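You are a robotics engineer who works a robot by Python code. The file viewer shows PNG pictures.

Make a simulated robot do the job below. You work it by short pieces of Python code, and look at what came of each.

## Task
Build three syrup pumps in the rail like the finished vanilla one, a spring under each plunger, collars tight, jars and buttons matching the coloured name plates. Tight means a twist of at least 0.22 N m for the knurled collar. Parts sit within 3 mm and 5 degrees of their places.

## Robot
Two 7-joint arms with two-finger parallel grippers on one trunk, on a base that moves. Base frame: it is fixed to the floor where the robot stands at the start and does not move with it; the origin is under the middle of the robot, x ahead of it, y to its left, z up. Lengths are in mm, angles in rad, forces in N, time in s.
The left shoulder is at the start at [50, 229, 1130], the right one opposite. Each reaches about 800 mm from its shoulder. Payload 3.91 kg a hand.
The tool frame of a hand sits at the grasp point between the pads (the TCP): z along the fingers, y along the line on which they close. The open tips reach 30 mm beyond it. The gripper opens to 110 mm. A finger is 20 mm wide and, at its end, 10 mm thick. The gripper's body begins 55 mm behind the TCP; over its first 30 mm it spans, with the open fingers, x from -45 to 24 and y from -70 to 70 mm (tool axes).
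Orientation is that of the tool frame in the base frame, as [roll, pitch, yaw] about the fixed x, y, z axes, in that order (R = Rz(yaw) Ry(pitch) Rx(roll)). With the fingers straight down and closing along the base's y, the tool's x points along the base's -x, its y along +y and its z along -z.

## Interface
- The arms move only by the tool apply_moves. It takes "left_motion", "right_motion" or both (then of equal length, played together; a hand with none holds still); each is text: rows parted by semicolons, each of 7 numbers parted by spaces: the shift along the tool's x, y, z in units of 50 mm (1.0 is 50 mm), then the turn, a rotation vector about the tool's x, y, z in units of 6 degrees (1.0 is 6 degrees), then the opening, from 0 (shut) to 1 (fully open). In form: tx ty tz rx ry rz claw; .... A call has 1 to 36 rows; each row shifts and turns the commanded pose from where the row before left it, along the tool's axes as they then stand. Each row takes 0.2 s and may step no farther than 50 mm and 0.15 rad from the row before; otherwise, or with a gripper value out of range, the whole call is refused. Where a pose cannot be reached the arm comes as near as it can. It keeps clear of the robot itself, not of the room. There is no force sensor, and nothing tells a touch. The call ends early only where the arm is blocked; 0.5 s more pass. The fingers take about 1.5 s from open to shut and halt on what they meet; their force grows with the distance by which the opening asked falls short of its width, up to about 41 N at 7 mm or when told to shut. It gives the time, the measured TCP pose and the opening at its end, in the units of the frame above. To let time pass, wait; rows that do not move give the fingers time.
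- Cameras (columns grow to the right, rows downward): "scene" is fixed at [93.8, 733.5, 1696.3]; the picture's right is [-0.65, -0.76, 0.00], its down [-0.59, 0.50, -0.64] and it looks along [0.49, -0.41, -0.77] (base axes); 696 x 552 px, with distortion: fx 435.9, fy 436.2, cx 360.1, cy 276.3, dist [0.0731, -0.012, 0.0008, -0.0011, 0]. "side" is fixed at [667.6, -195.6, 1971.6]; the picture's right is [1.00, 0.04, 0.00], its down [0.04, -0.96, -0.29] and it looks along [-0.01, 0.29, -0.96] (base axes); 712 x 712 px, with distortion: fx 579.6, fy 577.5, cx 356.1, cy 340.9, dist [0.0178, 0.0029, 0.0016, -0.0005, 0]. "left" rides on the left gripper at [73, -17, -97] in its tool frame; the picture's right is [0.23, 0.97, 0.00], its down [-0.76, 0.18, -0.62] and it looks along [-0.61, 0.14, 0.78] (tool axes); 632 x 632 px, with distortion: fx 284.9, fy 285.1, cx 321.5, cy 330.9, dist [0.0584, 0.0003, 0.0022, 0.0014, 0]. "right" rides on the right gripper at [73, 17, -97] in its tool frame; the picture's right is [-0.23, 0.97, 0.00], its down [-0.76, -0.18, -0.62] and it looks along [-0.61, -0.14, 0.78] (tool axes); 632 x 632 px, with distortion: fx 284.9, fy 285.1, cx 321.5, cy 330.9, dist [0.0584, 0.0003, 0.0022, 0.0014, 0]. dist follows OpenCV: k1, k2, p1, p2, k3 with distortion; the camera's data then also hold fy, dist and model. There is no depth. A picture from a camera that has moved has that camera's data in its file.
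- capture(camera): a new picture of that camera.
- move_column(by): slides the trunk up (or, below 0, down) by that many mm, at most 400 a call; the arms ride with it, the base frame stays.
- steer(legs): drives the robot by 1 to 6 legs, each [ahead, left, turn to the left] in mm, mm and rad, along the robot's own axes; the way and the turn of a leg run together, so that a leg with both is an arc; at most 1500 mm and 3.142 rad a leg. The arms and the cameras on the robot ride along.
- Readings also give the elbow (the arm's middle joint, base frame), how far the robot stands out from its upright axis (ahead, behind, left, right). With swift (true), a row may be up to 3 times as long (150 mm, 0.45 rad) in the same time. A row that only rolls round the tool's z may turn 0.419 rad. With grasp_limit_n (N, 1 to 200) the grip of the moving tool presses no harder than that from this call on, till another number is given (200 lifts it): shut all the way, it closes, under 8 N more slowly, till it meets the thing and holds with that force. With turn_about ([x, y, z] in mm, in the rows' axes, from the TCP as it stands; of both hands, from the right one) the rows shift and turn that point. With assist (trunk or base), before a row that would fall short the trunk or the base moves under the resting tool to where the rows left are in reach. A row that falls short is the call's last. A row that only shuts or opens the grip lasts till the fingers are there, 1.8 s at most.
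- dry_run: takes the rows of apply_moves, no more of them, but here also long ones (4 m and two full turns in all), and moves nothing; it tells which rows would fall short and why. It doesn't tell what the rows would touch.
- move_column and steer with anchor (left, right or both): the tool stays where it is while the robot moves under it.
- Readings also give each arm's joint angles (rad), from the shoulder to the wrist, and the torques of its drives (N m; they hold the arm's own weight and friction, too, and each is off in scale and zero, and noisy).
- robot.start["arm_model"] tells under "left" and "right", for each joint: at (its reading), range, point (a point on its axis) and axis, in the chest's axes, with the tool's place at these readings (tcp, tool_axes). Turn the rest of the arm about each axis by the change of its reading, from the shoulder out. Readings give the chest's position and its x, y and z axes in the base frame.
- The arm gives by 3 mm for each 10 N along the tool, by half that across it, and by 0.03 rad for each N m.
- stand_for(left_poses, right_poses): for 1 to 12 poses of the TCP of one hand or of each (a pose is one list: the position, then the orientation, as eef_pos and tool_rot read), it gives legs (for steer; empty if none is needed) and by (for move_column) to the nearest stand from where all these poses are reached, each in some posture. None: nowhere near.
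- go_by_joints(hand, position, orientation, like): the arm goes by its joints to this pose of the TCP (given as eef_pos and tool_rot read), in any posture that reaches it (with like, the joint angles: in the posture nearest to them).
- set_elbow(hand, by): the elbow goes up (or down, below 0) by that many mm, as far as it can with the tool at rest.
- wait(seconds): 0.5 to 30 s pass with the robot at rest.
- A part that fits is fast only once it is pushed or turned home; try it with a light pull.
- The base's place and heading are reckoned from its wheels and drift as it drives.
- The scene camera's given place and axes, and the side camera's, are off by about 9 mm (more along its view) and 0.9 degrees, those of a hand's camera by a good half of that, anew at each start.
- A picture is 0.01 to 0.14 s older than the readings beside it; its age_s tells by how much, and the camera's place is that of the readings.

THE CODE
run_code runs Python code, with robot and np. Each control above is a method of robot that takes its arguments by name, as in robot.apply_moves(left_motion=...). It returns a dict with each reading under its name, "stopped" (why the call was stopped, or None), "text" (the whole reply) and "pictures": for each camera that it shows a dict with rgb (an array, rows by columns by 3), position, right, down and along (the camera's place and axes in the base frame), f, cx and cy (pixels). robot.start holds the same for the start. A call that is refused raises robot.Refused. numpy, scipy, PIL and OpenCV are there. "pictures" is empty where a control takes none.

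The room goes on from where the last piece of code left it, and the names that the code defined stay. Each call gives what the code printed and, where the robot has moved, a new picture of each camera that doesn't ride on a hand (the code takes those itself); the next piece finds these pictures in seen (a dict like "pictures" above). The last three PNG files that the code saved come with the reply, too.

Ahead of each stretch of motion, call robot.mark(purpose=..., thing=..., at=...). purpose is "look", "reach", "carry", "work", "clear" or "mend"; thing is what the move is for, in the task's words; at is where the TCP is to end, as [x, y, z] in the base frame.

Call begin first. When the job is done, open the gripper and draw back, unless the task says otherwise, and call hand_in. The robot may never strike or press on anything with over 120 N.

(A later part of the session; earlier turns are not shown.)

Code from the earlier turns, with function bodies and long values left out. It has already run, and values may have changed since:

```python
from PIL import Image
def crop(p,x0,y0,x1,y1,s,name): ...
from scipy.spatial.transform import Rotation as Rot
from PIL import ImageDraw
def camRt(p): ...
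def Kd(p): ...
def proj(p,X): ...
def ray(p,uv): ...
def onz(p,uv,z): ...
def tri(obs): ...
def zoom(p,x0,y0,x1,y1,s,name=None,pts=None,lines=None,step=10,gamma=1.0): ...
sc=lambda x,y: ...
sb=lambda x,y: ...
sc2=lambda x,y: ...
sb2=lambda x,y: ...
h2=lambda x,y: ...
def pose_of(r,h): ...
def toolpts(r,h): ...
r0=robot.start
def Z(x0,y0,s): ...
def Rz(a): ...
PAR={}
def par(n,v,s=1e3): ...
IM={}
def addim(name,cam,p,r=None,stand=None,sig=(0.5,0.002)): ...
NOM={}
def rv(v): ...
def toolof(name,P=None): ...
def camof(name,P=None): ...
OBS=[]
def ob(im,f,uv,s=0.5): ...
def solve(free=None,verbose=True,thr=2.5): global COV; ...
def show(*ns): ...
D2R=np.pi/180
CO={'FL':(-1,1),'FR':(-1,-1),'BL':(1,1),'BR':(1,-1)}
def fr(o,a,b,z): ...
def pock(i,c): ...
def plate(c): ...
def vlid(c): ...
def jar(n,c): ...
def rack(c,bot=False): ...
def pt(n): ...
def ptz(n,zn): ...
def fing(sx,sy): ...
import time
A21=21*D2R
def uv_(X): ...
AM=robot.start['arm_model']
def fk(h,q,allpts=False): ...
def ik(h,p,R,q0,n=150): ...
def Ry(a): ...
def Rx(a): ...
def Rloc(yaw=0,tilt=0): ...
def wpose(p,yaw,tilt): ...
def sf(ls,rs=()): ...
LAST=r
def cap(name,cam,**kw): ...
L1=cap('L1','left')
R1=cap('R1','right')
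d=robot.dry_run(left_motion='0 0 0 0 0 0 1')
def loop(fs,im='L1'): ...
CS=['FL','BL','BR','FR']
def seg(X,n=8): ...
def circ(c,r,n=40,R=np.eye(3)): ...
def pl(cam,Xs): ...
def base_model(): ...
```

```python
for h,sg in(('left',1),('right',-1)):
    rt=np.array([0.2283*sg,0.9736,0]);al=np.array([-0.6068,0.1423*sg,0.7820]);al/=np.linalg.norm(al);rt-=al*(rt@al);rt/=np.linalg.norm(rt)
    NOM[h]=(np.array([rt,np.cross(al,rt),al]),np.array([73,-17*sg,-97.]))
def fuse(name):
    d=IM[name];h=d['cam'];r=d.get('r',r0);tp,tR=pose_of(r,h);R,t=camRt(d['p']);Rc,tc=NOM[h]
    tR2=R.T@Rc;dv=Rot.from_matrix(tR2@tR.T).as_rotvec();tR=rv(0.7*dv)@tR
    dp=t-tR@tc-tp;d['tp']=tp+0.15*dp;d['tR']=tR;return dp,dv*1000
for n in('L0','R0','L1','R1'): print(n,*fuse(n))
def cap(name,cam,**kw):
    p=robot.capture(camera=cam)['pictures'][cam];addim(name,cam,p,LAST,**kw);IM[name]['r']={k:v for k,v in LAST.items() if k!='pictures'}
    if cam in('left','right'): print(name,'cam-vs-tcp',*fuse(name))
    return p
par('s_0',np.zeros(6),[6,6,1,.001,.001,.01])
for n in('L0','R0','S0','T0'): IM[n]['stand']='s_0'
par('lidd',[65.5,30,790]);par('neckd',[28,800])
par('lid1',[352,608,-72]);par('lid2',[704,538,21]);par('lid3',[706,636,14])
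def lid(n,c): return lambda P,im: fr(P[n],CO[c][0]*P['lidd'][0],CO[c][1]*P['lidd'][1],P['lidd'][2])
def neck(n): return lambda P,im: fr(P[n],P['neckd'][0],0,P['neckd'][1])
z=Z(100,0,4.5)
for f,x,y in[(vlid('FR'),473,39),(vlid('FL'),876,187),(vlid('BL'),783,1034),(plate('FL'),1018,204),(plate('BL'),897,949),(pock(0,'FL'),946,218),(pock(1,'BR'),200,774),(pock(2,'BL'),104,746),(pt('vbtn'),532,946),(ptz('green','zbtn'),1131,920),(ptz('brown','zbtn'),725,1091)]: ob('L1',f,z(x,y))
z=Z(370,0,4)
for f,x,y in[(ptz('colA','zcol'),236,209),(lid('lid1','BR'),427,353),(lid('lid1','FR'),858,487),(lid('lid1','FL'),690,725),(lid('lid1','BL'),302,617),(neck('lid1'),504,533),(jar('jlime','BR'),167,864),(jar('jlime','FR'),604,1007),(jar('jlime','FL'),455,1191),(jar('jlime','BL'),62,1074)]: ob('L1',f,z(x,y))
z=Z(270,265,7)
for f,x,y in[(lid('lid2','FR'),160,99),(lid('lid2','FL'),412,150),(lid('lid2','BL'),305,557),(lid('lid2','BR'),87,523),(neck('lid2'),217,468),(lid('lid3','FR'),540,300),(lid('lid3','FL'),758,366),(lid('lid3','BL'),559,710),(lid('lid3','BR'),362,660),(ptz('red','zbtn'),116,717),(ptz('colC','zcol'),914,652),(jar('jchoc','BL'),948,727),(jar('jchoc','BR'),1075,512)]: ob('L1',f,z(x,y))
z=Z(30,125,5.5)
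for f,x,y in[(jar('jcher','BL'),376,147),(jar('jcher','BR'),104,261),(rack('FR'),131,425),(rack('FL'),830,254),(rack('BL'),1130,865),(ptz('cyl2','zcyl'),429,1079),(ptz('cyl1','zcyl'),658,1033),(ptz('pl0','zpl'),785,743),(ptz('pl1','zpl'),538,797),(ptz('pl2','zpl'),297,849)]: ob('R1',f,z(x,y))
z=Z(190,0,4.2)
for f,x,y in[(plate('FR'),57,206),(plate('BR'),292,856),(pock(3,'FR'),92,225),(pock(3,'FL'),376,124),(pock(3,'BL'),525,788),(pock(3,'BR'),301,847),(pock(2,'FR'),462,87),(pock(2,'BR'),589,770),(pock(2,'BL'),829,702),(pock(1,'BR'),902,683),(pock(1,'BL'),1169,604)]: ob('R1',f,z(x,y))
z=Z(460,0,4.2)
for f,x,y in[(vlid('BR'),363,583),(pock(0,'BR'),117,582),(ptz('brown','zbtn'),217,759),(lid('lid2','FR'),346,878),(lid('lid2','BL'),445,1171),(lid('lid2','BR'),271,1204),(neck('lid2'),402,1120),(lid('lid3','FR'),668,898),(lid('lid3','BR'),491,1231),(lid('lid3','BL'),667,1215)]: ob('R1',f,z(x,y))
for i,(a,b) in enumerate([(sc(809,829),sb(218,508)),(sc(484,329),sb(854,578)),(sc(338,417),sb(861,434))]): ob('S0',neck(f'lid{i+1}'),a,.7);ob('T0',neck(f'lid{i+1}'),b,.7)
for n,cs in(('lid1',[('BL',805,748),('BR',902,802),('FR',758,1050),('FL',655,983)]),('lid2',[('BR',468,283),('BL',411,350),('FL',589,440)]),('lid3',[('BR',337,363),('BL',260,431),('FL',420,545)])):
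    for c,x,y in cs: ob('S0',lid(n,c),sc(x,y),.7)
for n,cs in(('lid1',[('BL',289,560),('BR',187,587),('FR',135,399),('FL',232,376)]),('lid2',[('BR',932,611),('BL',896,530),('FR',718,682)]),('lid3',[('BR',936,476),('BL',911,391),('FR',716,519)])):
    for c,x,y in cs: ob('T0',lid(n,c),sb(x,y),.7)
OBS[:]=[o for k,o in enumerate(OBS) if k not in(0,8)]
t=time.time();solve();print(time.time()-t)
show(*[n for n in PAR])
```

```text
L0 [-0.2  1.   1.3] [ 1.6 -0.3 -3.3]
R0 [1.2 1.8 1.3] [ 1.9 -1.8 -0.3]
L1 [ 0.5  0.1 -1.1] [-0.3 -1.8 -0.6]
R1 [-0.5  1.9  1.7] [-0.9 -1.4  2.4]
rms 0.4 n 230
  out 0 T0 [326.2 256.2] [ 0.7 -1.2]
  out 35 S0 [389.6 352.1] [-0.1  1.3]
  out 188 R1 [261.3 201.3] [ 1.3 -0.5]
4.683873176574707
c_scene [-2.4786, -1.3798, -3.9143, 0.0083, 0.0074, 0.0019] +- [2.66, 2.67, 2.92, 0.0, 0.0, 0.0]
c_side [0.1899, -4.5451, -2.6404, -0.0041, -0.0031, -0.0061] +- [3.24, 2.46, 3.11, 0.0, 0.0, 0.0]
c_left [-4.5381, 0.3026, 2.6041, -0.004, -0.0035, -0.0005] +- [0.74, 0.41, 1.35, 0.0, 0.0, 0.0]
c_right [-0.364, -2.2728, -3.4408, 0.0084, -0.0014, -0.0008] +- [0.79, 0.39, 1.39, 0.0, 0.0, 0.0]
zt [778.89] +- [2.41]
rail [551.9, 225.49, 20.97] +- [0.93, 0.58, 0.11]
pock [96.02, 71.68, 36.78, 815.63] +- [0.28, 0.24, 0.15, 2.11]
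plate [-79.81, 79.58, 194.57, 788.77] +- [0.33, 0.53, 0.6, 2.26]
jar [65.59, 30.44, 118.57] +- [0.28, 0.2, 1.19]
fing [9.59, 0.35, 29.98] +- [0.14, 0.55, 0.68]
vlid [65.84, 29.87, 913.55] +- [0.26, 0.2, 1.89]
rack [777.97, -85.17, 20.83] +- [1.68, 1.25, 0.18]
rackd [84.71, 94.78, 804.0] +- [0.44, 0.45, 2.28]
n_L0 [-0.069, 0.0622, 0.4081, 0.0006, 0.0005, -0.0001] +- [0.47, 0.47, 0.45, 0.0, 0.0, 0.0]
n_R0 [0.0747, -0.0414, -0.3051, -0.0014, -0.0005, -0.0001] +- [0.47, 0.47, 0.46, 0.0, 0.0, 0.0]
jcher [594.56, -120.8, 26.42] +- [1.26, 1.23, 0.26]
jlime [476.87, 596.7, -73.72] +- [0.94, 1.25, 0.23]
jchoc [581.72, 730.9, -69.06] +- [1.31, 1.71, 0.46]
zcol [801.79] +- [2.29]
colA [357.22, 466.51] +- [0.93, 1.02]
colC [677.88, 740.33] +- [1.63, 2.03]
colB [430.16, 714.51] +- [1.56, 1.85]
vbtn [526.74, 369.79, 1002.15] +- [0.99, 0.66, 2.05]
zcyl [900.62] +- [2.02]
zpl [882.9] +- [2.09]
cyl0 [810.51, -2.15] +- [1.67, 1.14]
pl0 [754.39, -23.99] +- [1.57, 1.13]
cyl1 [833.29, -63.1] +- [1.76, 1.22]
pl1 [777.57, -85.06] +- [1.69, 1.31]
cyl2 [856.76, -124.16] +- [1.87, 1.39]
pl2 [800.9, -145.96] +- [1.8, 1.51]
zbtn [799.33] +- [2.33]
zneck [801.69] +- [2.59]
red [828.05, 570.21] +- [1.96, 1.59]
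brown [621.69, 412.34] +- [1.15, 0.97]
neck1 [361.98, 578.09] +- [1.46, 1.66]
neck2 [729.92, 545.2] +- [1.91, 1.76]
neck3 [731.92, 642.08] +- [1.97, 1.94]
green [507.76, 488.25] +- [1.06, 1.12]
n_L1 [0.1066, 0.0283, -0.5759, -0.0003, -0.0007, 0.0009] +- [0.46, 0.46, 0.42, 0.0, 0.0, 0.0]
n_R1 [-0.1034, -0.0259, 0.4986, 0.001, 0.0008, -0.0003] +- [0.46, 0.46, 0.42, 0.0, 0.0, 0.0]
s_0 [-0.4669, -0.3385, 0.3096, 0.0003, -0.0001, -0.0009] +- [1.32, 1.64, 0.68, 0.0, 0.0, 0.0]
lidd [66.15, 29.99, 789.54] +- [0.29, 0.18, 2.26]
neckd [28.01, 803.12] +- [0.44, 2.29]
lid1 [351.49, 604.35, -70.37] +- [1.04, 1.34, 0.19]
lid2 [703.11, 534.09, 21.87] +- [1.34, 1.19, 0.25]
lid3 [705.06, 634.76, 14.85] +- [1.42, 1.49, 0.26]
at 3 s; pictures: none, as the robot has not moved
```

```python
def intool(name,uv,axis,val):
    t,v=ray(camof(name),uv);tp,tR=toolof(name);t=tR.T@(t-tp);v=tR.T@v;return t+v*(val-t[axis])/v[axis]
for uv in[(187,236),(176,240),(158,262),(137,262),(110,285),(55,333)]: print('finger',intool('L0',uv,0,9.6))
def inobj(name,uv,o,axis,val):
    t,v=ray(camof(name),uv);Q=Rz(o[2]*D2R);t=Q.T@(t-[o[0],o[1],0]);v=Q.T@v;return t+v*(val-t[axis])/v[axis]
z=Z(460,0,4.2)
print('spout lid2',[inobj('R1',z(*q),PAR['lid2'],1,0) for q in[(415,985),(490,1018),(520,1012),(545,960),(592,830),(590,800),(550,797)]])
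z=Z(370,0,4)
print('riser base',inobj('L1',z(636,576),PAR['lid1'],2,789.5))
print('neck outer',[inobj('L1',z(*q),PAR['lid1'],2,803.1) for q in[(540,446),(470,618),(430,560),(579,500)]])
print('neck inner',[inobj('L1',z(*q),PAR['lid1'],2,803.1) for q in[(532,472),(476,595),(449,555),(560,510)]])
cA=[*PAR['colA'],21]
print('collar outer',[np.linalg.norm(inobj('L1',z(*q),cA,2,801.8)[:2]).round(1) for q in[(275,46),(200,357),(135,240),(347,160)]],'hole',[np.linalg.norm(inobj('L1',z(*q),cA,2,801.8)[:2]).round(1) for q in[(247,167),(226,252),(210,218),(263,198)]])
z=Z(100,0,4.5);cV=[*PAR['vbtn'][:2],21]
print('button',[np.linalg.norm(inobj('L1',z(*q),cV,2,1000)[:2]).round(1) for q in[(417,920),(560,1058),(470,1020)]])
print('green',[np.linalg.norm(inobj('L1',z(*q),[*PAR['green'],0],2,797)[:2]).round(1) for q in[(1074,915),(1187,910),(1128,977)]])
zs=Z(320,225,8)
print('van collar top',tri([(camof('L1'),z(627,843)),(camof('S0'),zs(312,535)),(camof('R1'),(631.5,69))]))
z=Z(30,125,5.5)
print('flange',[np.linalg.norm(inobj('R1',z(*q),[*PAR['cyl2'],0],2,900.6)[:2]).round(1) for q in[(350,1055),(460,1135),(508,1095)]],'bore',[np.linalg.norm(inobj('R1',z(*q),[*PAR['cyl2'],0],2,900.6)[:2]).round(1) for q in[(385,1068),(473,1090),(440,1108),(418,1050)]])
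zt_=Z(265,385,6);zs=Z(370,135,10)
for i,(a,b,c) in enumerate([((704,430),(654,262),(601,668)),((457,492),(720,455),(688,535)),((210,550),(789,655),(776,410))]):
    X,e=tri([(camof('R1'),z(*a)),(camof('T0'),zt_(*b)),(camof('S0'),zs(*c))]);print('spring top',X,uv_(X),e)
for i,(a,b) in enumerate([((1009,808),(980,167)),((811,852),(1049,352)),((614,892),(1120,537))]):
    X,e=tri([(camof('R1'),z(*a)),(camof('T0'),zt_(*b))]);print('cyl foot',X,uv_(X),e)
for n in('cyl0','cyl1','cyl2','pl0','pl1','pl2','jcher','jlime','jchoc','lid1','lid2','lid3','colA','colB','colC','red','brown','green','rail','rack','vbtn'): print(n,uv_([*PAR[n][:2],0])[:2])
print('chest',uv_(LAST['chest position']))
```

```text
finger [  9.6 -62.7  30. ]
finger [  9.6 -65.   24. ]
finger [  9.6 -63.6   3.8]
finger [  9.6 -69.2   0.9]
finger [  9.6 -69.3 -15.3]
finger [  9.6 -68.9 -38.4]
spout lid2 [array([-20.2,   0. , 790.8]), array([-22.6,   0. , 828.3]), array([-29. ,   0. , 839.3]), array([-47. ,   0. , 841.9]), array([-85.7,   0. , 842.1]), array([-92.9,   0. , 837.7]), array([-90.6,   0. , 823.1])]
riser base [-22.5  -0.  789.5]
neck outer [array([ 30.9, -18.7, 803.1]), array([ 24.5,  19. , 803.1]), array([ 44.1,   9.3, 803.1]), array([ 13. , -11. , 803.1])]
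neck inner [array([ 29.3, -13.6, 803.1]), array([ 26.3,  13.8, 803.1]), array([ 39.6,   7.2, 803.1]), array([ 16.5,  -8.1, 803.1])]
collar outer [np.float64(24.9), np.float64(26.2), np.float64(24.2), np.float64(25.1)] hole [np.float64(6.8), np.float64(7.2), np.float64(6.3), np.float64(6.1)]
button [np.float64(16.8), np.float64(17.4), np.float64(17.3)]
green [np.float64(16.8), np.float64(16.7), np.float64(17.3)]
van collar top (array([527.5, 370.2, 940.3]), [1.3, 0.9, 1.9])
flange [np.float64(17.7), np.float64(18.1), np.float64(18.4)] bore [np.float64(9.9), np.float64(10.1), np.float64(9.0), np.float64(10.2)]
spring top [699.1 -45.7 842.8] [ 636.2 -293.2  842.8] [1.1, 0.3, 1.4]
spring top [ 722.  -105.9  844. ] [ 636.1 -357.6  844. ] [0.9, 0.9, 1.7]
spring top [ 744.6 -166.8  845. ] [ 635.3 -422.5  845. ] [0.9, 0.7, 1.1]
cyl foot [810.1  -3.3 800.1] [ 755.1 -293.4  800.1] [1.0, 1.0]
cyl foot [833.1 -64.6 801.3] [ 754.6 -358.9  801.3] [1.3, 1.3]
cyl foot [ 854.8 -124.6  804.4] [ 753.4 -422.7  804.4] [0.5, 0.5]
cyl0 [ 755.9 -292.5]
cyl1 [ 755.3 -357.5]
cyl2 [ 755.4 -422.9]
pl0 [ 695.7 -292.7]
pl1 [ 695.4 -358.1]
pl2 [ 695.4 -423.3]
jcher [ 511.8 -325.8]
jlime [659.  386.2]
jchoc [805.  473.9]
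lid1 [544.7 438.2]
lid2 [847.8 246.6]
lid3 [885.7 339.9]
colA [500.7 307.5]
colB [657.6 512.9]
colC [898.2 448.2]
red [977.4 235.6]
brown [728.2 162.2]
green [649.  273.9]
rail [596.1  12.7]
rack [ 695.8 -358.3]
vbtn [624.3 156.5]
chest [ 251.2   33.2 1178. ]
at 3 s; pictures: none, as the robot has not moved
```

```python
from scipy.spatial.transform import Slerp
QA=Rz(A21)
def W(u,v,z): return QA@np.array([u,v,z],float)
def RW(yaw=0,tilt=0): return QA@Rloc(yaw,tilt)      # yaw relative to the table
def RH(head,tilt=0): return Rloc(head,tilt)          # absolute heading in degrees
CMD={'left':[IM['L1']['tp'].copy(),IM['L1']['tR'].copy(),110.],'right':[IM['R1']['tp'].copy(),IM['R1']['tR'].copy(),110.]}
def wp(p,R=None,o=None,v=42,r=40): return dict(p=np.array(p,float),R=R,o=o,v=v,r=r)
def plan(h,wps,n=None,start=None,wmax=0.135):
    p0,R0_,o0=CMD[h] if start is None else start
    Ps=[p0];Rs=[R0_];Os=[o0];Vs=[];rs=[0]
    for w in wps:
        Ps.append(w['p']);Rs.append(Rs[-1] if w['R'] is None else w['R']);Os.append(Os[-1] if w['o'] is None else w['o']);Vs.append(w['v']);rs.append(w['r'])
    Ps=np.array(Ps);m=len(wps);Ls=np.maximum(np.linalg.norm(np.diff(Ps,axis=0),axis=1),1e-6)
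    s=np.linspace(0,m,m*200+1);k=np.minimum(s.astype(int),m-1);f=s-k
    X=Ps[k]+(Ps[k+1]-Ps[k])*f[:,None]
    for i in range(1,m):
        r=min(rs[i],Ls[i-1]*.5,Ls[i]*.5)
        if r<.5: continue
        a,b=r/Ls[i-1],r/Ls[i];A=Ps[i]+(Ps[i-1]-Ps[i])*a;B=Ps[i]+(Ps[i+1]-Ps[i])*b
        sel=(s>i-a)&(s<i+b);t=np.where(s[sel]<i,.5*(s[sel]-(i-a))/a,.5+.5*(s[sel]-i)/b)[:,None]
        X[sel]=(1-t)**2*A+2*t*(1-t)*Ps[i]+t*t*B
    RR=Slerp(np.arange(m+1),Rot.from_matrix(np.array(Rs)));O=np.interp(s,np.arange(m+1),Os)
    rr=RR(s);dth=(rr[:-1].inv()*rr[1:]).magnitude();dp=np.linalg.norm(np.diff(X,axis=0),axis=1)
    ds=np.maximum(np.maximum(dp,dth*42/wmax),np.abs(np.diff(O))*42/16)+1e-9
    vl=np.minimum(42*ds/(np.maximum(dp,1e-9)*42/np.array(Vs)[k[:-1]]),42);vl=np.minimum(vl,42)
    acc=14.;v=vl.copy();v[0]=min(v[0],10);v[-1]=min(v[-1],6)
    for i in range(1,len(v)): v[i]=min(v[i],np.sqrt(v[i-1]**2+2*acc*ds[i]))
    for i in range(len(v)-2,-1,-1): v[i]=min(v[i],np.sqrt(v[i+1]**2+2*acc*ds[i]))
    tt=np.r_[0,np.cumsum(ds/v)];N=max(int(np.ceil(tt[-1])),1,n or 0)
    si=np.clip(np.interp(np.linspace(0,tt[-1],N+1)[1:],tt,s),0,m)
    return [(np.array([np.interp(a,s,X[:,j]) for j in range(3)]),RR(a).as_matrix(),float(np.interp(a,s,O))) for a in si]
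def rows(h,path,start=None):
    p,R,o=CMD[h] if start is None else start;out=[]
    for q,Q,oo in path:
        d=R.T@(q-p)/50;w=Rot.from_matrix(R.T@Q).as_rotvec()/(6*D2R)
        out.append(' '.join(f'{a:.5f}' for a in(*d,*w,min(max(oo/110,0),1))));p,R=q,Q
    return '; '.join(out)
def paths(left,right,n=None):
    P={h:plan(h,w,n) for h,w in(('left',left),('right',right)) if w}
    N=max(len(p) for p in P.values())
    return {h:plan(h,w,N) for h,w in(('left',left),('right',right)) if w}
def status(hs=('left','right')):
    for h in hs:
        p,R=pose_of(LAST,h);c=CMD[h]
        print(h,'uvz',uv_(p),'err',uv_(p-c[0]),'mrad',1000*uv_(Rot.from_matrix(R@c[1].T).as_rotvec()),'open',LAST[h+'_opening'],'q',np.round(LAST[h+'_joint angles'],2).tolist(),'tq',np.round(LAST[h+'_joint torques'],2).tolist())
def run(P,quiet=False,**kw):
    global LAST
    N=len(next(iter(P.values())))
    for a in range(0,N,36):
        r=robot.apply_moves(**{h+'_motion':rows(h,p[a:a+36]) for h,p in P.items()},**kw);LAST=r
        for h,p in P.items(): CMD[h]=list(p[a:a+36][-1])
        if r['stopped']: print('STOPPED',r['stopped'],r['text']);status();raise RuntimeError('stopped')
    if not quiet: print('t',LAST['time'],'rows',N,'chest',uv_(LAST['chest position']));status(list(P))
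    return LAST
def go(left=None,right=None,n=None,**kw): return run(paths(left,right,n),**kw)
def grip(limit=None,quiet=False,**op):
    kw={} if limit is None else dict(grasp_limit_n=limit)
    return run({h:[(CMD[h][0],CMD[h][1],o)] for h,o in op.items()},quiet=quiet,**kw)
def dry(P):
    print({h:len(p) for h,p in P.items()},robot.dry_run(**{h+'_motion':rows(h,p[:36]) for h,p in P.items()})['text'])
# ---- clearance model
def boxpts(x0,x1,y0,y1,z0,z1,d=8):
    g=[np.linspace(a,b,max(2,int(abs(b-a)/d)+1)) for a,b in((x0,x1),(y0,y1),(z0,z1))]
    G=np.stack(np.meshgrid(*g,indexing='ij'),-1);m=np.ones(G.shape[:3],bool);m[1:-1,1:-1,1:-1]=False;return G[m]
def toolcloud(h,o):
    sg=1 if h=='left' else -1;D={}
    D['finger']=np.vstack([boxpts(-10,10,s*o/2,s*(o/2+10),2,30,4) for s in(1,-1)]+[boxpts(-11,11,s*o/2,s*(o/2+15),-55,2,5) for s in(1,-1)])
    D['body']=np.vstack([boxpts(-45,24,-70,70,-85,-55),boxpts(-50,45,-65,65,-140,-85,12),boxpts(-50,50,-55,55,-240,-140,14)])
    D['cam']=boxpts(58,108,-17*sg-24,-17*sg+24,-135,-82)
    return D
OB={}
def obox(n,o,a0,a1,b0,b1,z0,z1): OB[n]=('b',np.array(o,float),np.array([a0,b0,z0],float),np.array([a1,b1,z1],float))
def ocyl(n,c,r,z0,z1): OB[n]=('c',np.array(c[:2],float),r,z0,z1)
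def sdist(ob_,X):
    if ob_[0]=='b':
        o=ob_[1];Y=(X-[o[0],o[1],0])@Rz(o[2]*D2R);q=np.maximum(ob_[2]-Y,Y-ob_[3])
    else:
        q=np.c_[np.linalg.norm(X[:,:2]-ob_[1],axis=1)-ob_[2],np.maximum(ob_[3]-X[:,2],X[:,2]-ob_[4])]
    return np.linalg.norm(np.maximum(q,0),axis=1)+np.minimum(q.max(1),0)
def stn(i,a=0,z=0): return fr(PAR['rail'],a,(1.5-i)*96.0,z)
def stno(i): return [*stn(i)[:2],PAR['rail'][2]]
def olid(n,o,zt): obox(n,o,-66,66,-30,30,zt-10,zt);obox(n+'_spout',o,-98,-16,-6,6,zt,zt+58);ocyl(n+'_neck',fr(o,28,0,0),19,zt,zt+14)
O0=[0,0,21]
obox('table',O0,430,1025,-535,560,740,779);obox('shelf',O0,886,1300,-424,422,1055,1088);obox('wall',O0,1012,1100,-540,420,700,1060);obox('counter',O0,420,1100,-1200,-545,0,900)
obox('rail',PAR['rail'],-80,80,-195,195,779,816);obox('rack',PAR['rack'],-85,85,-95,95,779,804)
obox('jar0',stno(0),-66,66,-30,30,789,910);olid('vlid',stno(0),913.5);ocyl('col0',stn(0,28),25,913,941);ocyl('btn0',stn(0,28),17,941,1003)
for n in('jcher','jlime','jchoc'): obox(n,PAR[n],-66,66,-30,30,779,899)
for n in('lid1','lid2','lid3'): olid(n,PAR[n],790)
for n in('colA','colB','colC'): ocyl(n,PAR[n],25,779,802)
for n in('red','brown','green'): ocyl(n,PAR[n],17,779,800)
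for i in range(3):
    ocyl(f'cyl{i}',PAR[f'cyl{i}'],18,804,901);ocyl(f'pl{i}',PAR[f'pl{i}'],9,804,883);ocyl(f'spr{i}',W(635.7,-292.7-65.2*i,0),9,804,845)
def clear(P,held={},skip=(),thr=25,op={}):
    for h,path in P.items():
        best={};prev=CMD[h];q=np.array(LAST[h+'_joint angles']);cp=np.array(LAST['chest position']);cR=np.array(LAST['chest axes']).T;mx=0;lim=np.array(AM[h]['range']);mar=9
        for k,(p,R,o) in enumerate(path):
            D=toolcloud(h,op.get(h,o))
            if h in held: D['held']=held[h]
            q,e,pts=ik(h,cR.T@(p-cp),cR.T@R,q,40);mx=max(mx,e);pts=pts@cR.T+cp;mar=min(mar,np.minimum(q-lim[:,0],lim[:,1]-q).min())
            for nm,X in list(D.items())+[('arm',None)]:
                for pp in((p+prev[0])/2,p):
                    Y=np.linspace(pts[3],pts[5],10) if X is None else X@R.T+pp
                    for n,o_ in OB.items():
                        if n in skip or n.split('_')[0] in skip: continue
                        d=sdist(o_,Y).min()-(55 if X is None else 0)
                        if d<thr and d<best.get((n,nm),(1e9,))[0]: best[n,nm]=(round(float(d),1),k)
            prev=(p,R,o)
        print(h,len(path),'rows; ik err',round(mx,1),'joint margin',round(mar,2),'q end',np.round(q,2).tolist(),sorted([(v[0],*k,v[1]) for k,v in best.items()]))
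jl,jc=PAR['jlime'],PAR['jcher']
P=paths([wp([*(fr(jl,0,0,0)[:2]*0.8+CMD['left'][0][:2]*0.2),1030],RH(jl[2]+15),95),wp(fr(jl,0,0,965),RH(jl[2]),90)],
        [wp(W(540,-300,1020),RH(jc[2]),95),wp(fr(jc,0,0,955),RH(jc[2]),90)])
clear(P);dry(P)
```

```text
left 15 rows; ik err 0.0 joint margin 0.23 q end [1.48, 1.29, -1.54, 1.94, 1.53, -1.53, -1.0] []
right 15 rows; ik err 0.0 joint margin 0.09 q end [1.29, 1.71, -1.45, 2.43, -1.67, 1.44, -2.52] []
{'left': 15, 'right': 15} every row is in reach
at 3 s; pictures: scene, side
```

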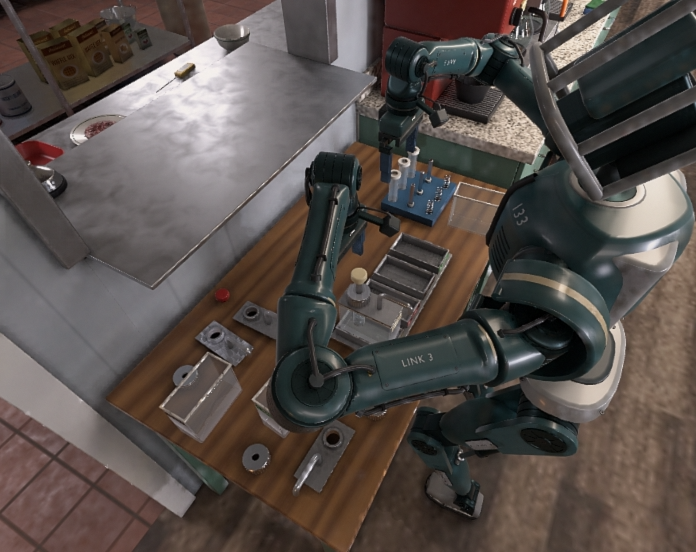

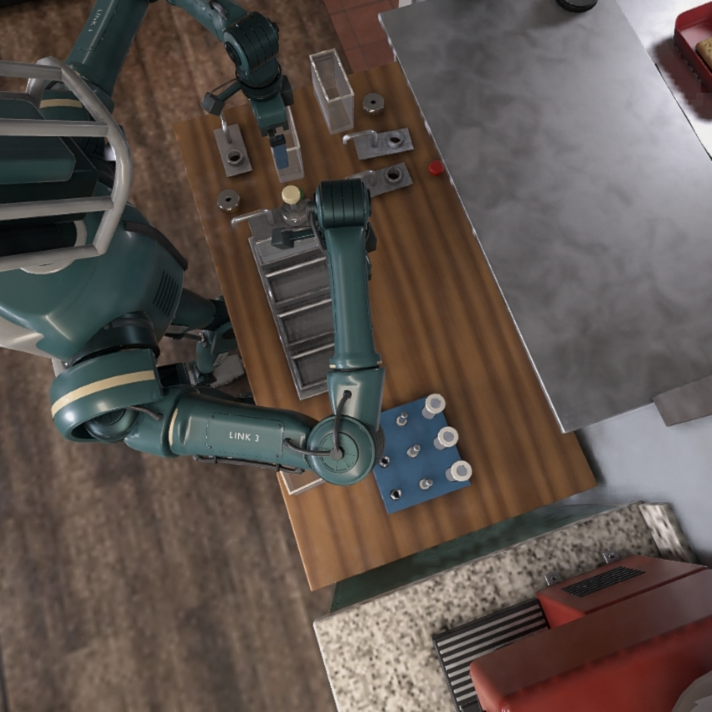

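```python
robot.mark(purpose="reach",thing="lime jar and cherry jar",at=fr(jc,0,0,905).tolist())
run(P)
L2=cap('L2','left');R2=cap('R2','right')
zoom(L2,0,0,632,430,2,'a.png',step=20,lines=pl(camof('L2'),base_model()));zoom(R2,0,0,632,430,2,'b.png',step=20,lines=pl(camof('R2'),base_model()))
```

```text
t 7.0 rows 15 chest [ 251.4   33.2 1177.5]
left uvz [659.  387.2 964.7] err [ 0.   1.1 -0.3] mrad [ 0.1  1.6 -1.9] open 89.9 q [1.49, 1.29, -1.55, 1.94, 1.53, -1.52, -1.0] tq [9.55, 0.1, 6.4, -1.11, -0.21, 0.08, 0.01]
right uvz [ 511.5 -325.6  955.1] err [-0.3  0.2  0.1] mrad [1.3 3.1 2.5] open 90.5 q [1.4, 1.72, -1.54, 2.43, -1.66, 1.46, -2.52] tq [4.53, 1.52, 5.73, -0.26, -0.01, 0.07, 0.06]
L2 cam-vs-tcp [ 0.2 -0.3  1.1] [ 2.6  0.7 -0.4]
R2 cam-vs-tcp [1.2 2.  1.7] [-1.2  0.8  3.4]
at 7 s; pictures: scene, side, a.png, b.png
```

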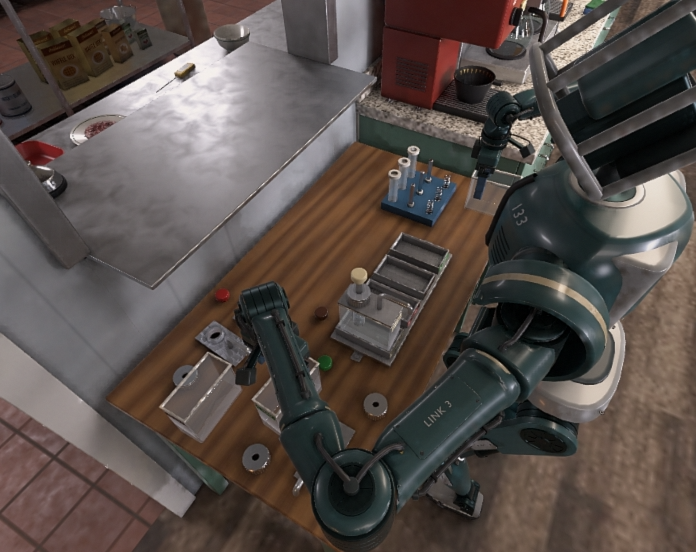

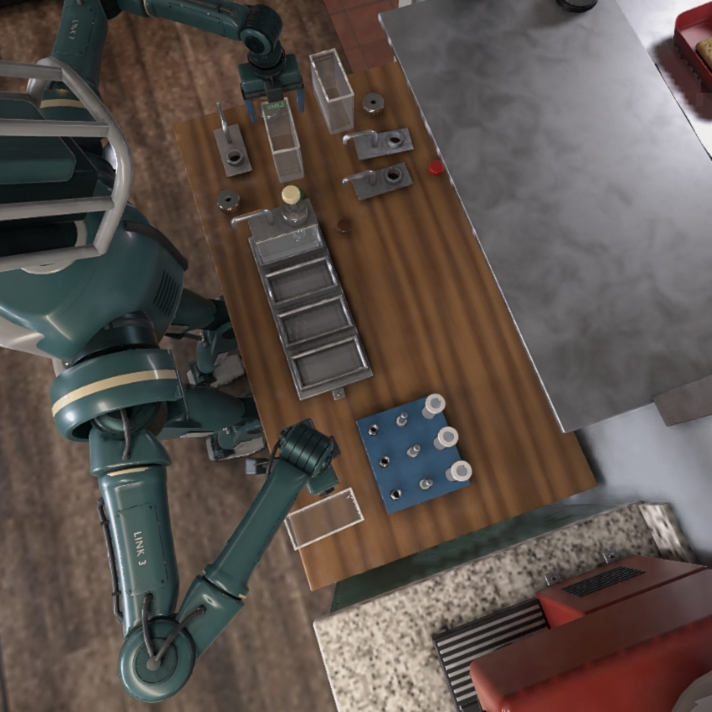

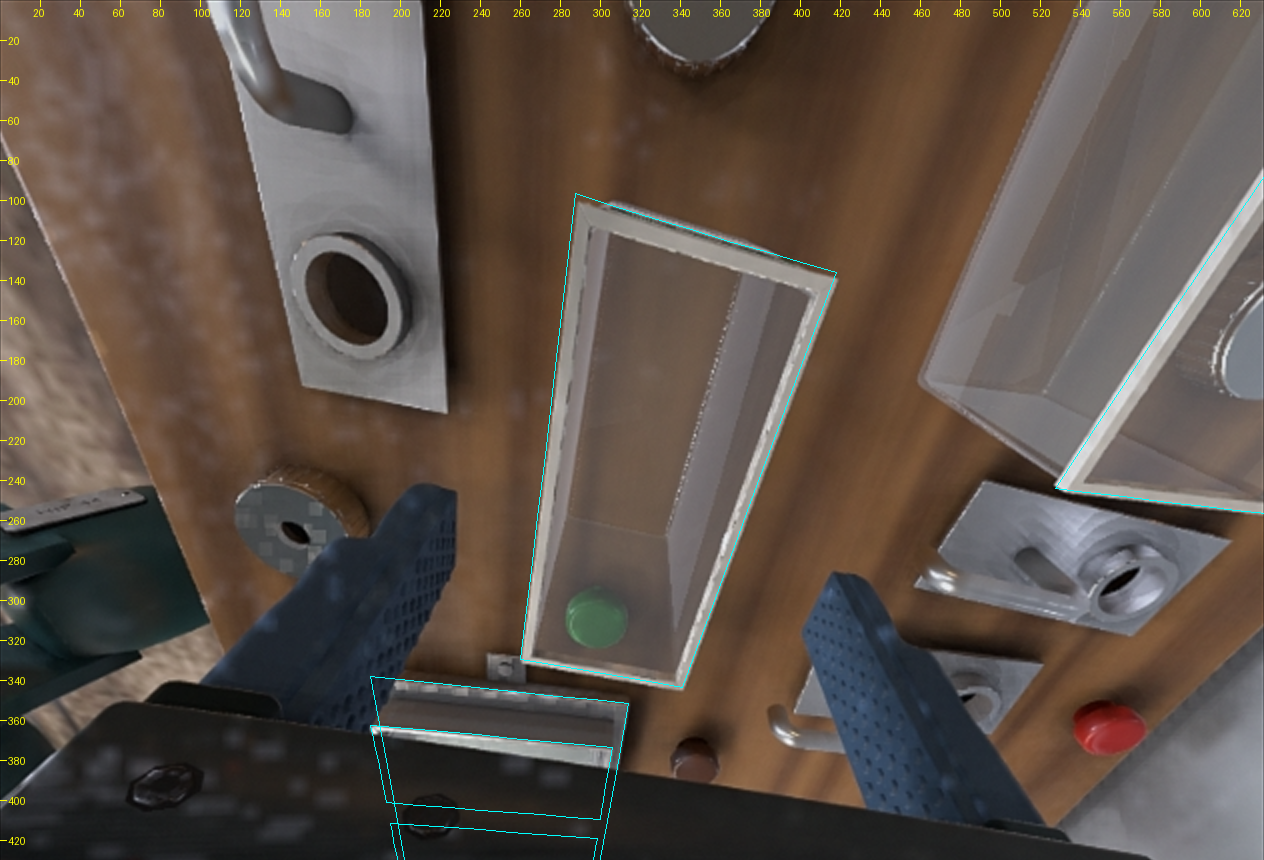

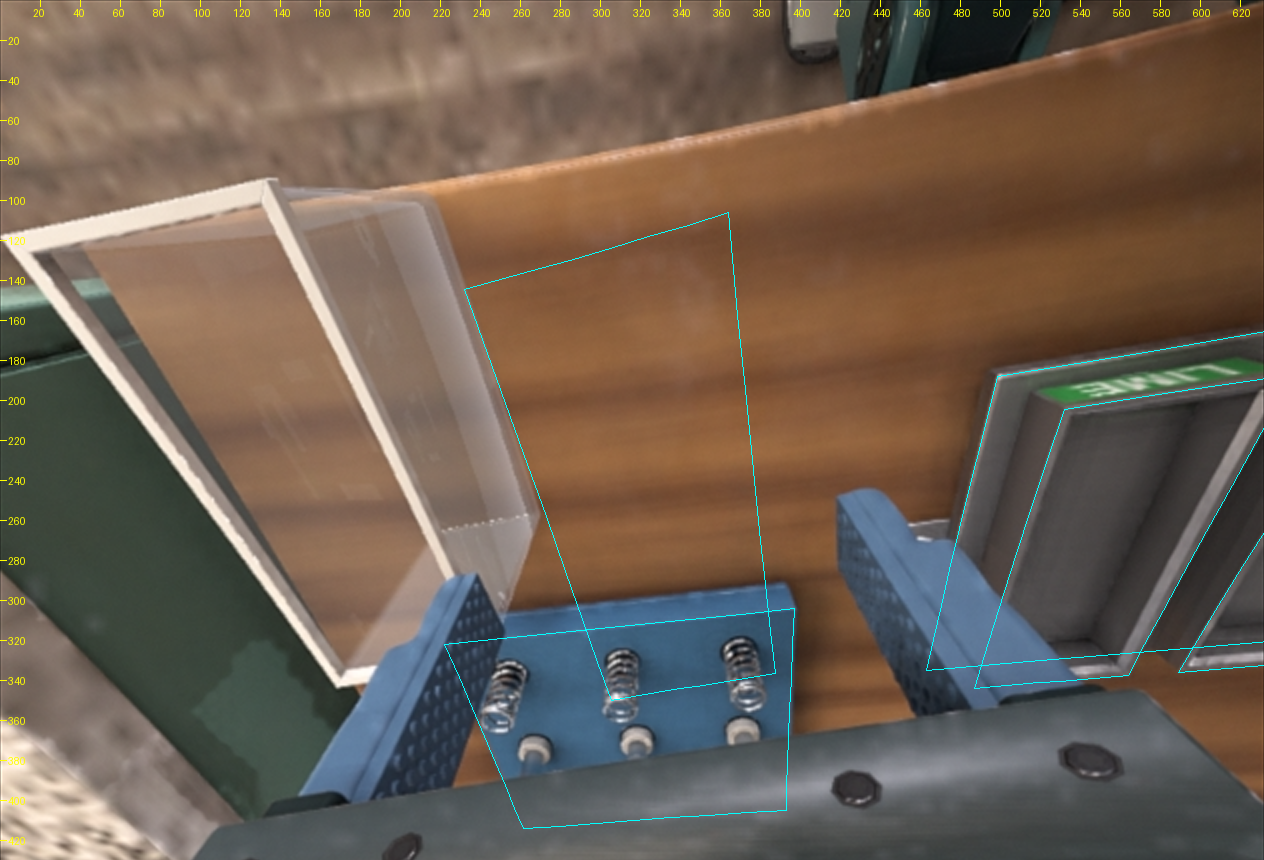

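```python
R2b=robot.capture(camera='right')['pictures']['right'];print('picture change',np.abs(R2b['rgb'].astype(float)-R2['rgb'])[80:350,:280].mean())
T2=cap('T2','side',stand='s_0')
A=zoom(R2,0,75,290,355,3.5,gamma=.8);B=zoom(T2,270,470,380,570,4,gamma=.8)
def mosaic(ims,name):
    Wd=sum(i.width for i in ims);H=max(i.height for i in ims);M=Image.new('RGB',(Wd,H));x=0
    for i in ims: M.paste(i,(x,0));x+=i.width
    M.save(name)
mosaic([A,B],'a.png')
```

```text
picture change 4.472200176366843
at 7 s; pictures: a.png
```

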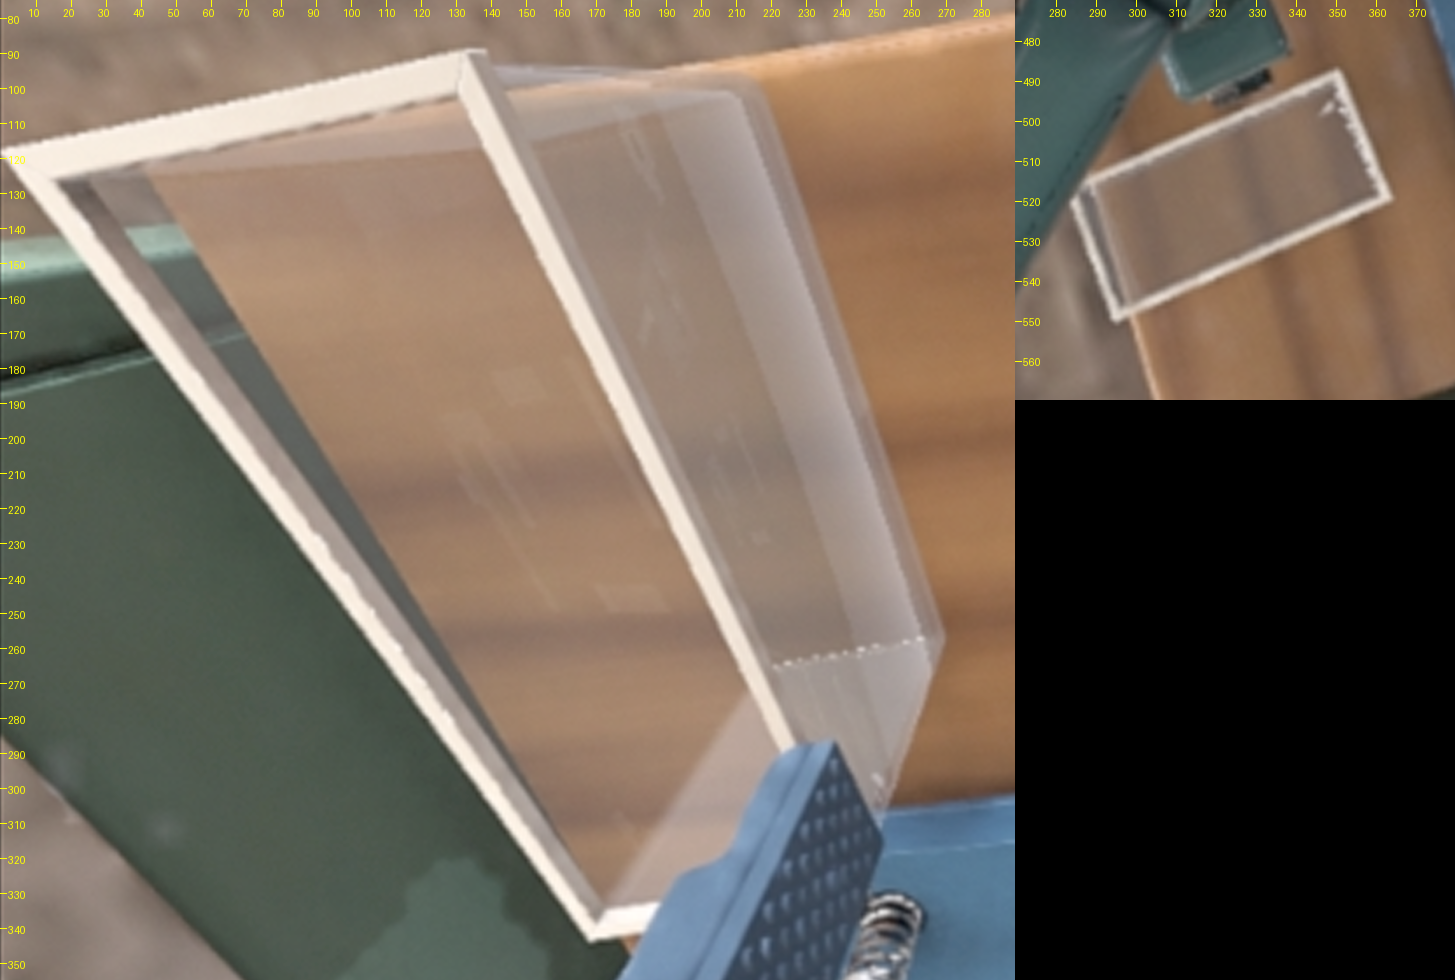

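```python
PATCH={}
def patches(items,name='a.png',half=10,s=7,cols=9,gamma=.8):
    PATCH.clear();w=2*half*s;M=Image.new('RGB',(w*min(cols,len(items)),w*((len(items)-1)//cols+1)))
    for k,(im,f) in enumerate(items):
        u,v=proj(camof(im),f(PAR,im))[0];x0,y0=int(round(u))-half,int(round(v))-half
        I=zoom(IM[im]['p'],x0,y0,x0+2*half,y0+2*half,s,step=0,gamma=gamma);D=ImageDraw.Draw(I);D.text((2,2),str(k),fill=(255,255,0));D.rectangle([0,0,w,w],outline=(0,0,0))
        a,b=(u-x0+.5)*s-.5,(v-y0+.5)*s-.5;D.ellipse([a-1.5,b-1.5,a+1.5,b+1.5],fill=(255,0,255))
        ox,oy=(k%cols)*w,(k//cols)*w;M.paste(I,(ox,oy));PATCH[k]=(im,f,Z(x0,y0,s),ox,oy)
    M.save(name)
def click(d,s=.4):
    for k,(X,Y) in d.items():
        im,f,z,ox,oy=PATCH[k];ob(im,f,z(X-ox,Y-oy),s)
par('jcher2',[610,-225,26])
z=Z(0,75,3.5)
ob('R2',jar('jcher2','FL'),z(484,51),.8);ob('R2',jar('jcher2','BR'),z(591,942));ob('R2',jar('jcher2','FR'),z(-6,153),1.5)
z=Z(270,470,4)
for c,x,y in[('BL',1340,68),('BR',1393,199),('FR',1113,322)]: ob('T2',jar('jcher2',c),z(x-1015,y))
solve(['jcher2'],False);show('jcher2');print(uv_([*PAR['jcher2'][:2],0]))
it=[('L2',f) for f in[jar('jlime','FL'),jar('jlime','FR'),jar('jlime','BL'),jar('jlime','BR'),jar('jchoc','BR'),lid('lid1','BL'),lid('lid1','BR'),lid('lid3','FL'),lid('lid3','BL'),lid('lid3','BR'),lid('lid2','FR'),lid('lid2','BL'),ptz('colA','zcol'),plate('BL'),pock(0,'FL'),fing(1,1),fing(-1,1),fing(1,-1),fing(-1,-1)]]
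it+=[('R2',f) for f in[plate('FR'),pock(3,'FR'),pock(3,'BL'),pock(2,'BR'),rack('FL'),rack('FL',1),fing(1,1),fing(-1,1),fing(1,-1),fing(-1,-1)]]
patches(it,cols=8)
```

```text
jcher2 [612.61, -215.91, 24.22] +- [0.21, 0.22, 0.17]
[ 494.6 -421.1    0. ]
at 7 s; pictures: a.png
```

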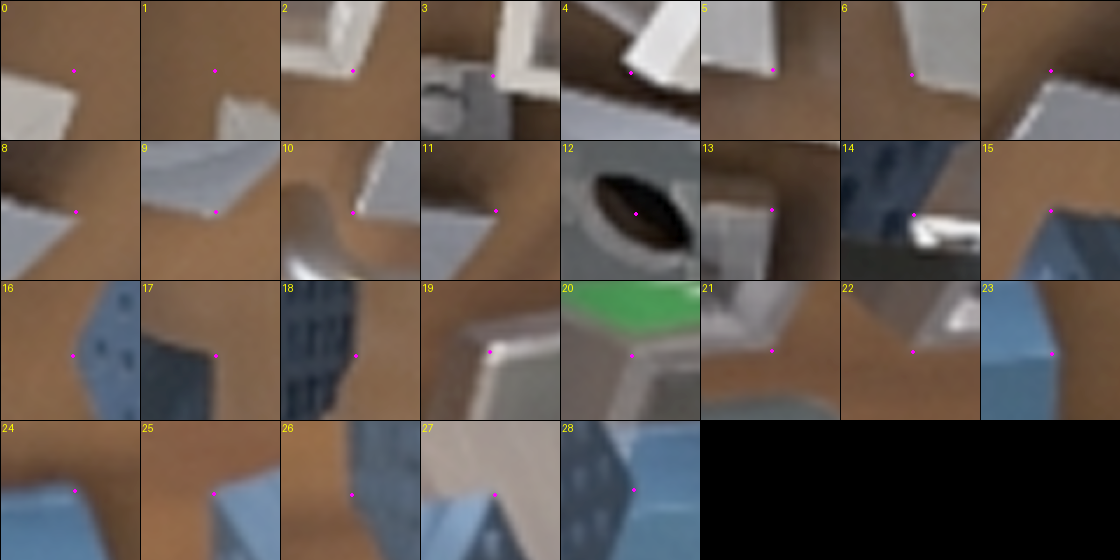

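```python
IM['R2']['open']=90.1;IM['L2']['open']=90
click({0:(78,93),1:(223,95),2:(353,79),3:(496,91),5:(777,76),6:(916,82),7:(1048,82),8:(78,218),9:(217,216),10:(355,215),11:(499,217),12:(636,214),13:(773,208),15:(1053,211),16:(74,355),17:(215,355),18:(357,354),19:(488,349),20:(630,358),21:(773,350),22:(913,351),23:(1058,353),24:(79,483),25:(213,493),27:(495,492),28:(634,489)})
solve();show('c_left','c_right','zt','rail','pock','plate','jar','fing','jlime','jcher2','jchoc','n_L2','n_R2')
jl,jc=PAR['jlime'],PAR['jcher2'];obox('jcher',jc,-66,66,-30,30,779,899)
zj=PAR['zt'][0]+PAR['jar'][2];print(zj)
P=paths([wp(fr(jl,0,0,zj+6),RH(jl[2]),84,v=25)],[wp(fr(jc,0,0,952),RH(jc[2]),88,r=15),wp(fr(jc,0,0,945),RH(jc[2]),88,v=20)])
clear(P)
```

```text
rms 0.44 n 262
  out 0 T0 [326.2 256.2] [ 0.6 -1.2]
  out 35 S0 [389.6 352.1] [-0.1  1.4]
  out 188 R1 [261.3 201.3] [ 1.3 -0.5]
  out 232 R2 [ -2.1 118.4] [ 3.7 -2.1]
c_left [-4.2212, 0.1699, 2.2494, -0.0042, -0.0045, -0.0006] +- [0.48, 0.29, 0.96, 0.0, 0.0, 0.0]
c_right [-0.0848, -2.0639, -3.655, 0.0093, -0.0026, -0.0006] +- [0.53, 0.3, 0.99, 0.0, 0.0, 0.0]
zt [779.13] +- [1.29]
rail [552.08, 225.22, 20.97] +- [0.48, 0.35, 0.06]
pock [96.05, 71.66, 36.81, 816.16] +- [0.13, 0.13, 0.1, 1.03]
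plate [-79.83, 79.62, 194.63, 788.93] +- [0.22, 0.37, 0.29, 1.09]
jar [65.51, 30.4, 119.23] +- [0.15, 0.11, 0.88]
fing [9.62, 0.53, 30.02] +- [0.09, 0.3, 0.67]
jlime [477.26, 596.13, -73.76] +- [0.48, 0.46, 0.11]
jcher2 [612.48, -215.59, 24.1] +- [0.7, 0.64, 0.19]
jchoc [582.05, 730.4, -69.11] +- [0.81, 0.81, 0.45]
n_L2 [-0.2185, 0.0677, -0.2405, -0.0006, -0.0003, 0.0006] +- [0.4, 0.47, 0.35, 0.0, 0.0, 0.0]
n_R2 [0.0635, 0.1879, -0.0786, -0.0001, -0.0011, -0.0003] +- [0.43, 0.45, 0.38, 0.0, 0.0, 0.0]
898.3532488423273
left 5 rows; ik err 0.0 joint margin 0.51 q end [1.38, 1.26, -1.62, 1.91, 1.44, -1.37, -0.99] [(11.8, 'jlime', 'finger', 4)]
right 5 rows; ik err 0.0 joint margin 0.1 q end [1.37, 1.93, -1.58, 2.25, -1.64, 1.37, -2.88] [(21.3, 'jcher', 'finger', 4)]
at 7 s; pictures: none, as the robot has not moved
```

```python
robot.mark(purpose="reach",thing="lime jar and cherry jar",at=fr(jc,0,0,904).tolist())
run(P)
L3=cap('L3','left');R3=cap('R3','right')
def jarlines(n): return [seg(loop([jar(n,c) for c in CS]))]
mosaic([zoom(L3,100,0,560,430,1.3,step=50,lines=pl(camof('L3'),jarlines('jlime'))),zoom(R3,100,0,560,430,1.3,step=50,lines=pl(camof('R3'),jarlines('jcher2')))],'a.png')
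```

```text
t 8.6 rows 5 chest [ 251.9   32.4 1175.9]
left uvz [660.1 385.3 903.8] err [ 0.9 -0.2 -0.6] mrad [ 0.1  1.6 -1.2] open 84.3 q [1.4, 1.26, -1.64, 1.91, 1.44, -1.37, -0.99] tq [9.84, 1.6, 5.89, -0.58, -0.27, 0.11, -0.01]
right uvz [ 492.9 -419.8  944.9] err [-1.6  0.9 -0.1] mrad [-4.5 -2.3  2.9] open 88.2 q [1.44, 1.94, -1.64, 2.25, -1.65, 1.4, -2.88] tq [1.79, 1.18, 5.95, -0.08, -0.07, -0.05, 0.06]
L3 cam-vs-tcp [-1.2  1.1  0.2] [ 0.8  0.3 -1.4]
R3 cam-vs-tcp [1.2 1.3 1.2] [-0.5  2.4  0.3]
at 9 s; pictures: scene, side, a.png
```

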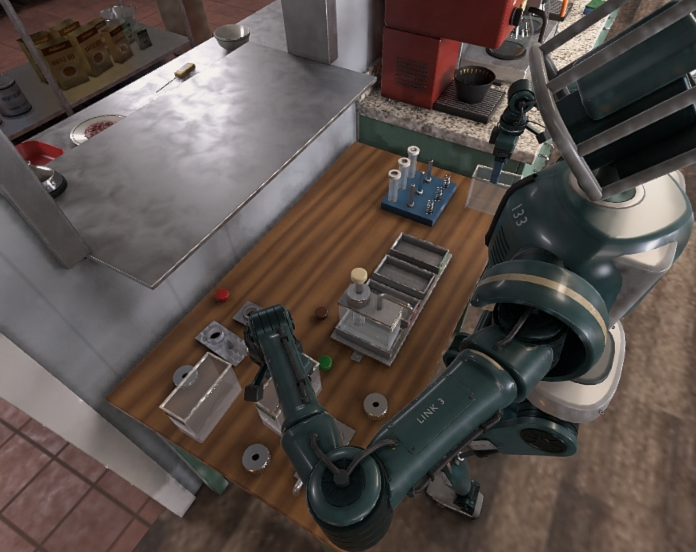

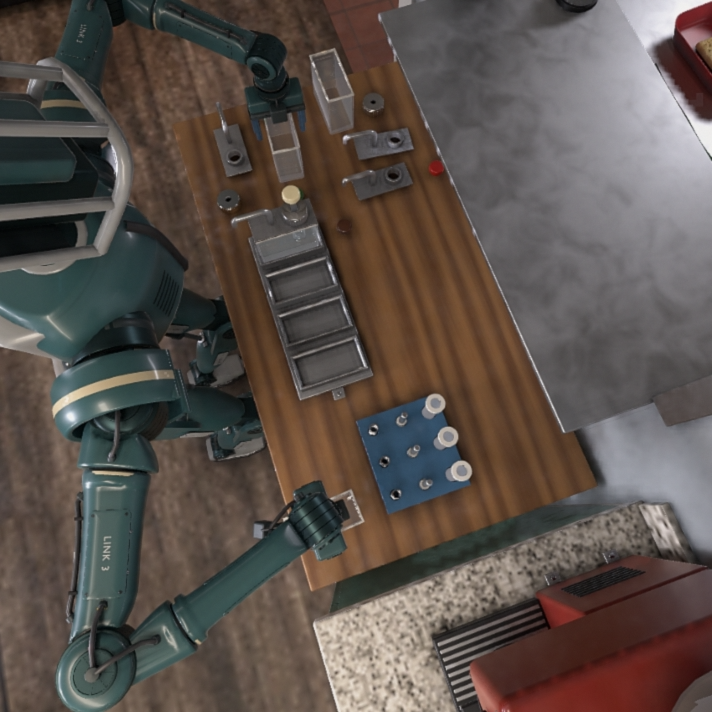

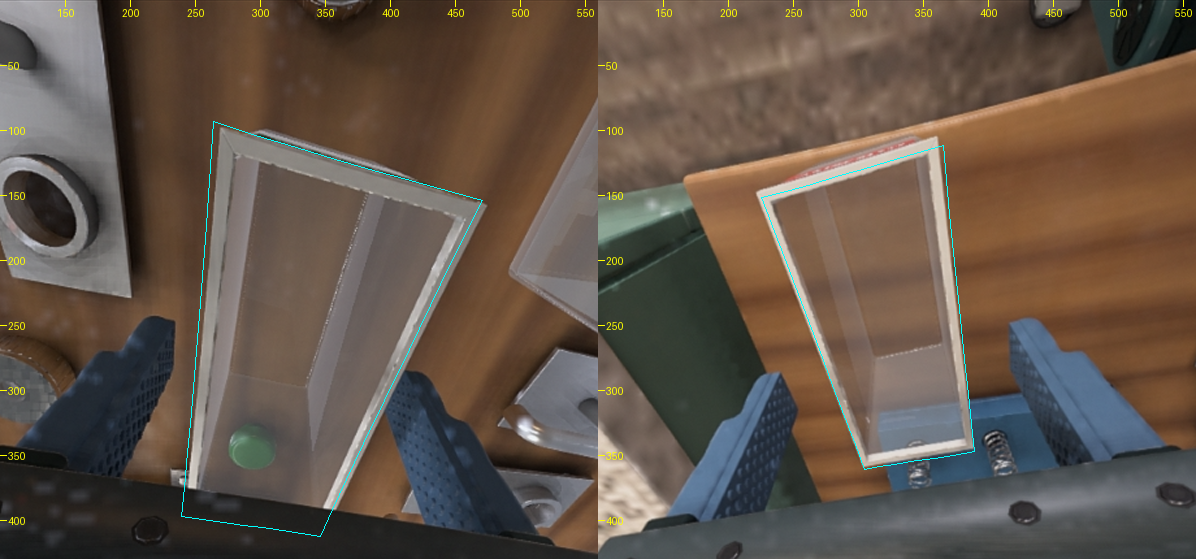

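```python
IM['L3']['open']=84;IM['R3']['open']=88
it=[('L3',f) for f in[jar('jlime','FL'),jar('jlime','FR'),lid('lid1','BL'),lid('lid1','BR'),lid('lid3','FL'),lid('lid3','BL'),lid('lid3','BR'),lid('lid2','FR'),ptz('colA','zcol'),ptz('green','zbtn'),fing(1,-1),fing(-1,-1)]]
it+=[('R3',f) for f in[jar('jcher2',c) for c in CS]+[plate('FR'),pock(3,'FR'),rack('FL'),rack('FL',1),fing(1,1),fing(-1,1),fing(1,-1),fing(-1,-1)]]
patches(it,cols=8,half=12,s=6)
p=robot.capture(camera='left')['pictures']['left'];print(p['position']-L3['position'],np.abs(p['rgb'].astype(float)-L3['rgb']).mean())
```

```text
[0. 0. 0.] 2.8139312276344604
at 9 s; pictures: a.png
```

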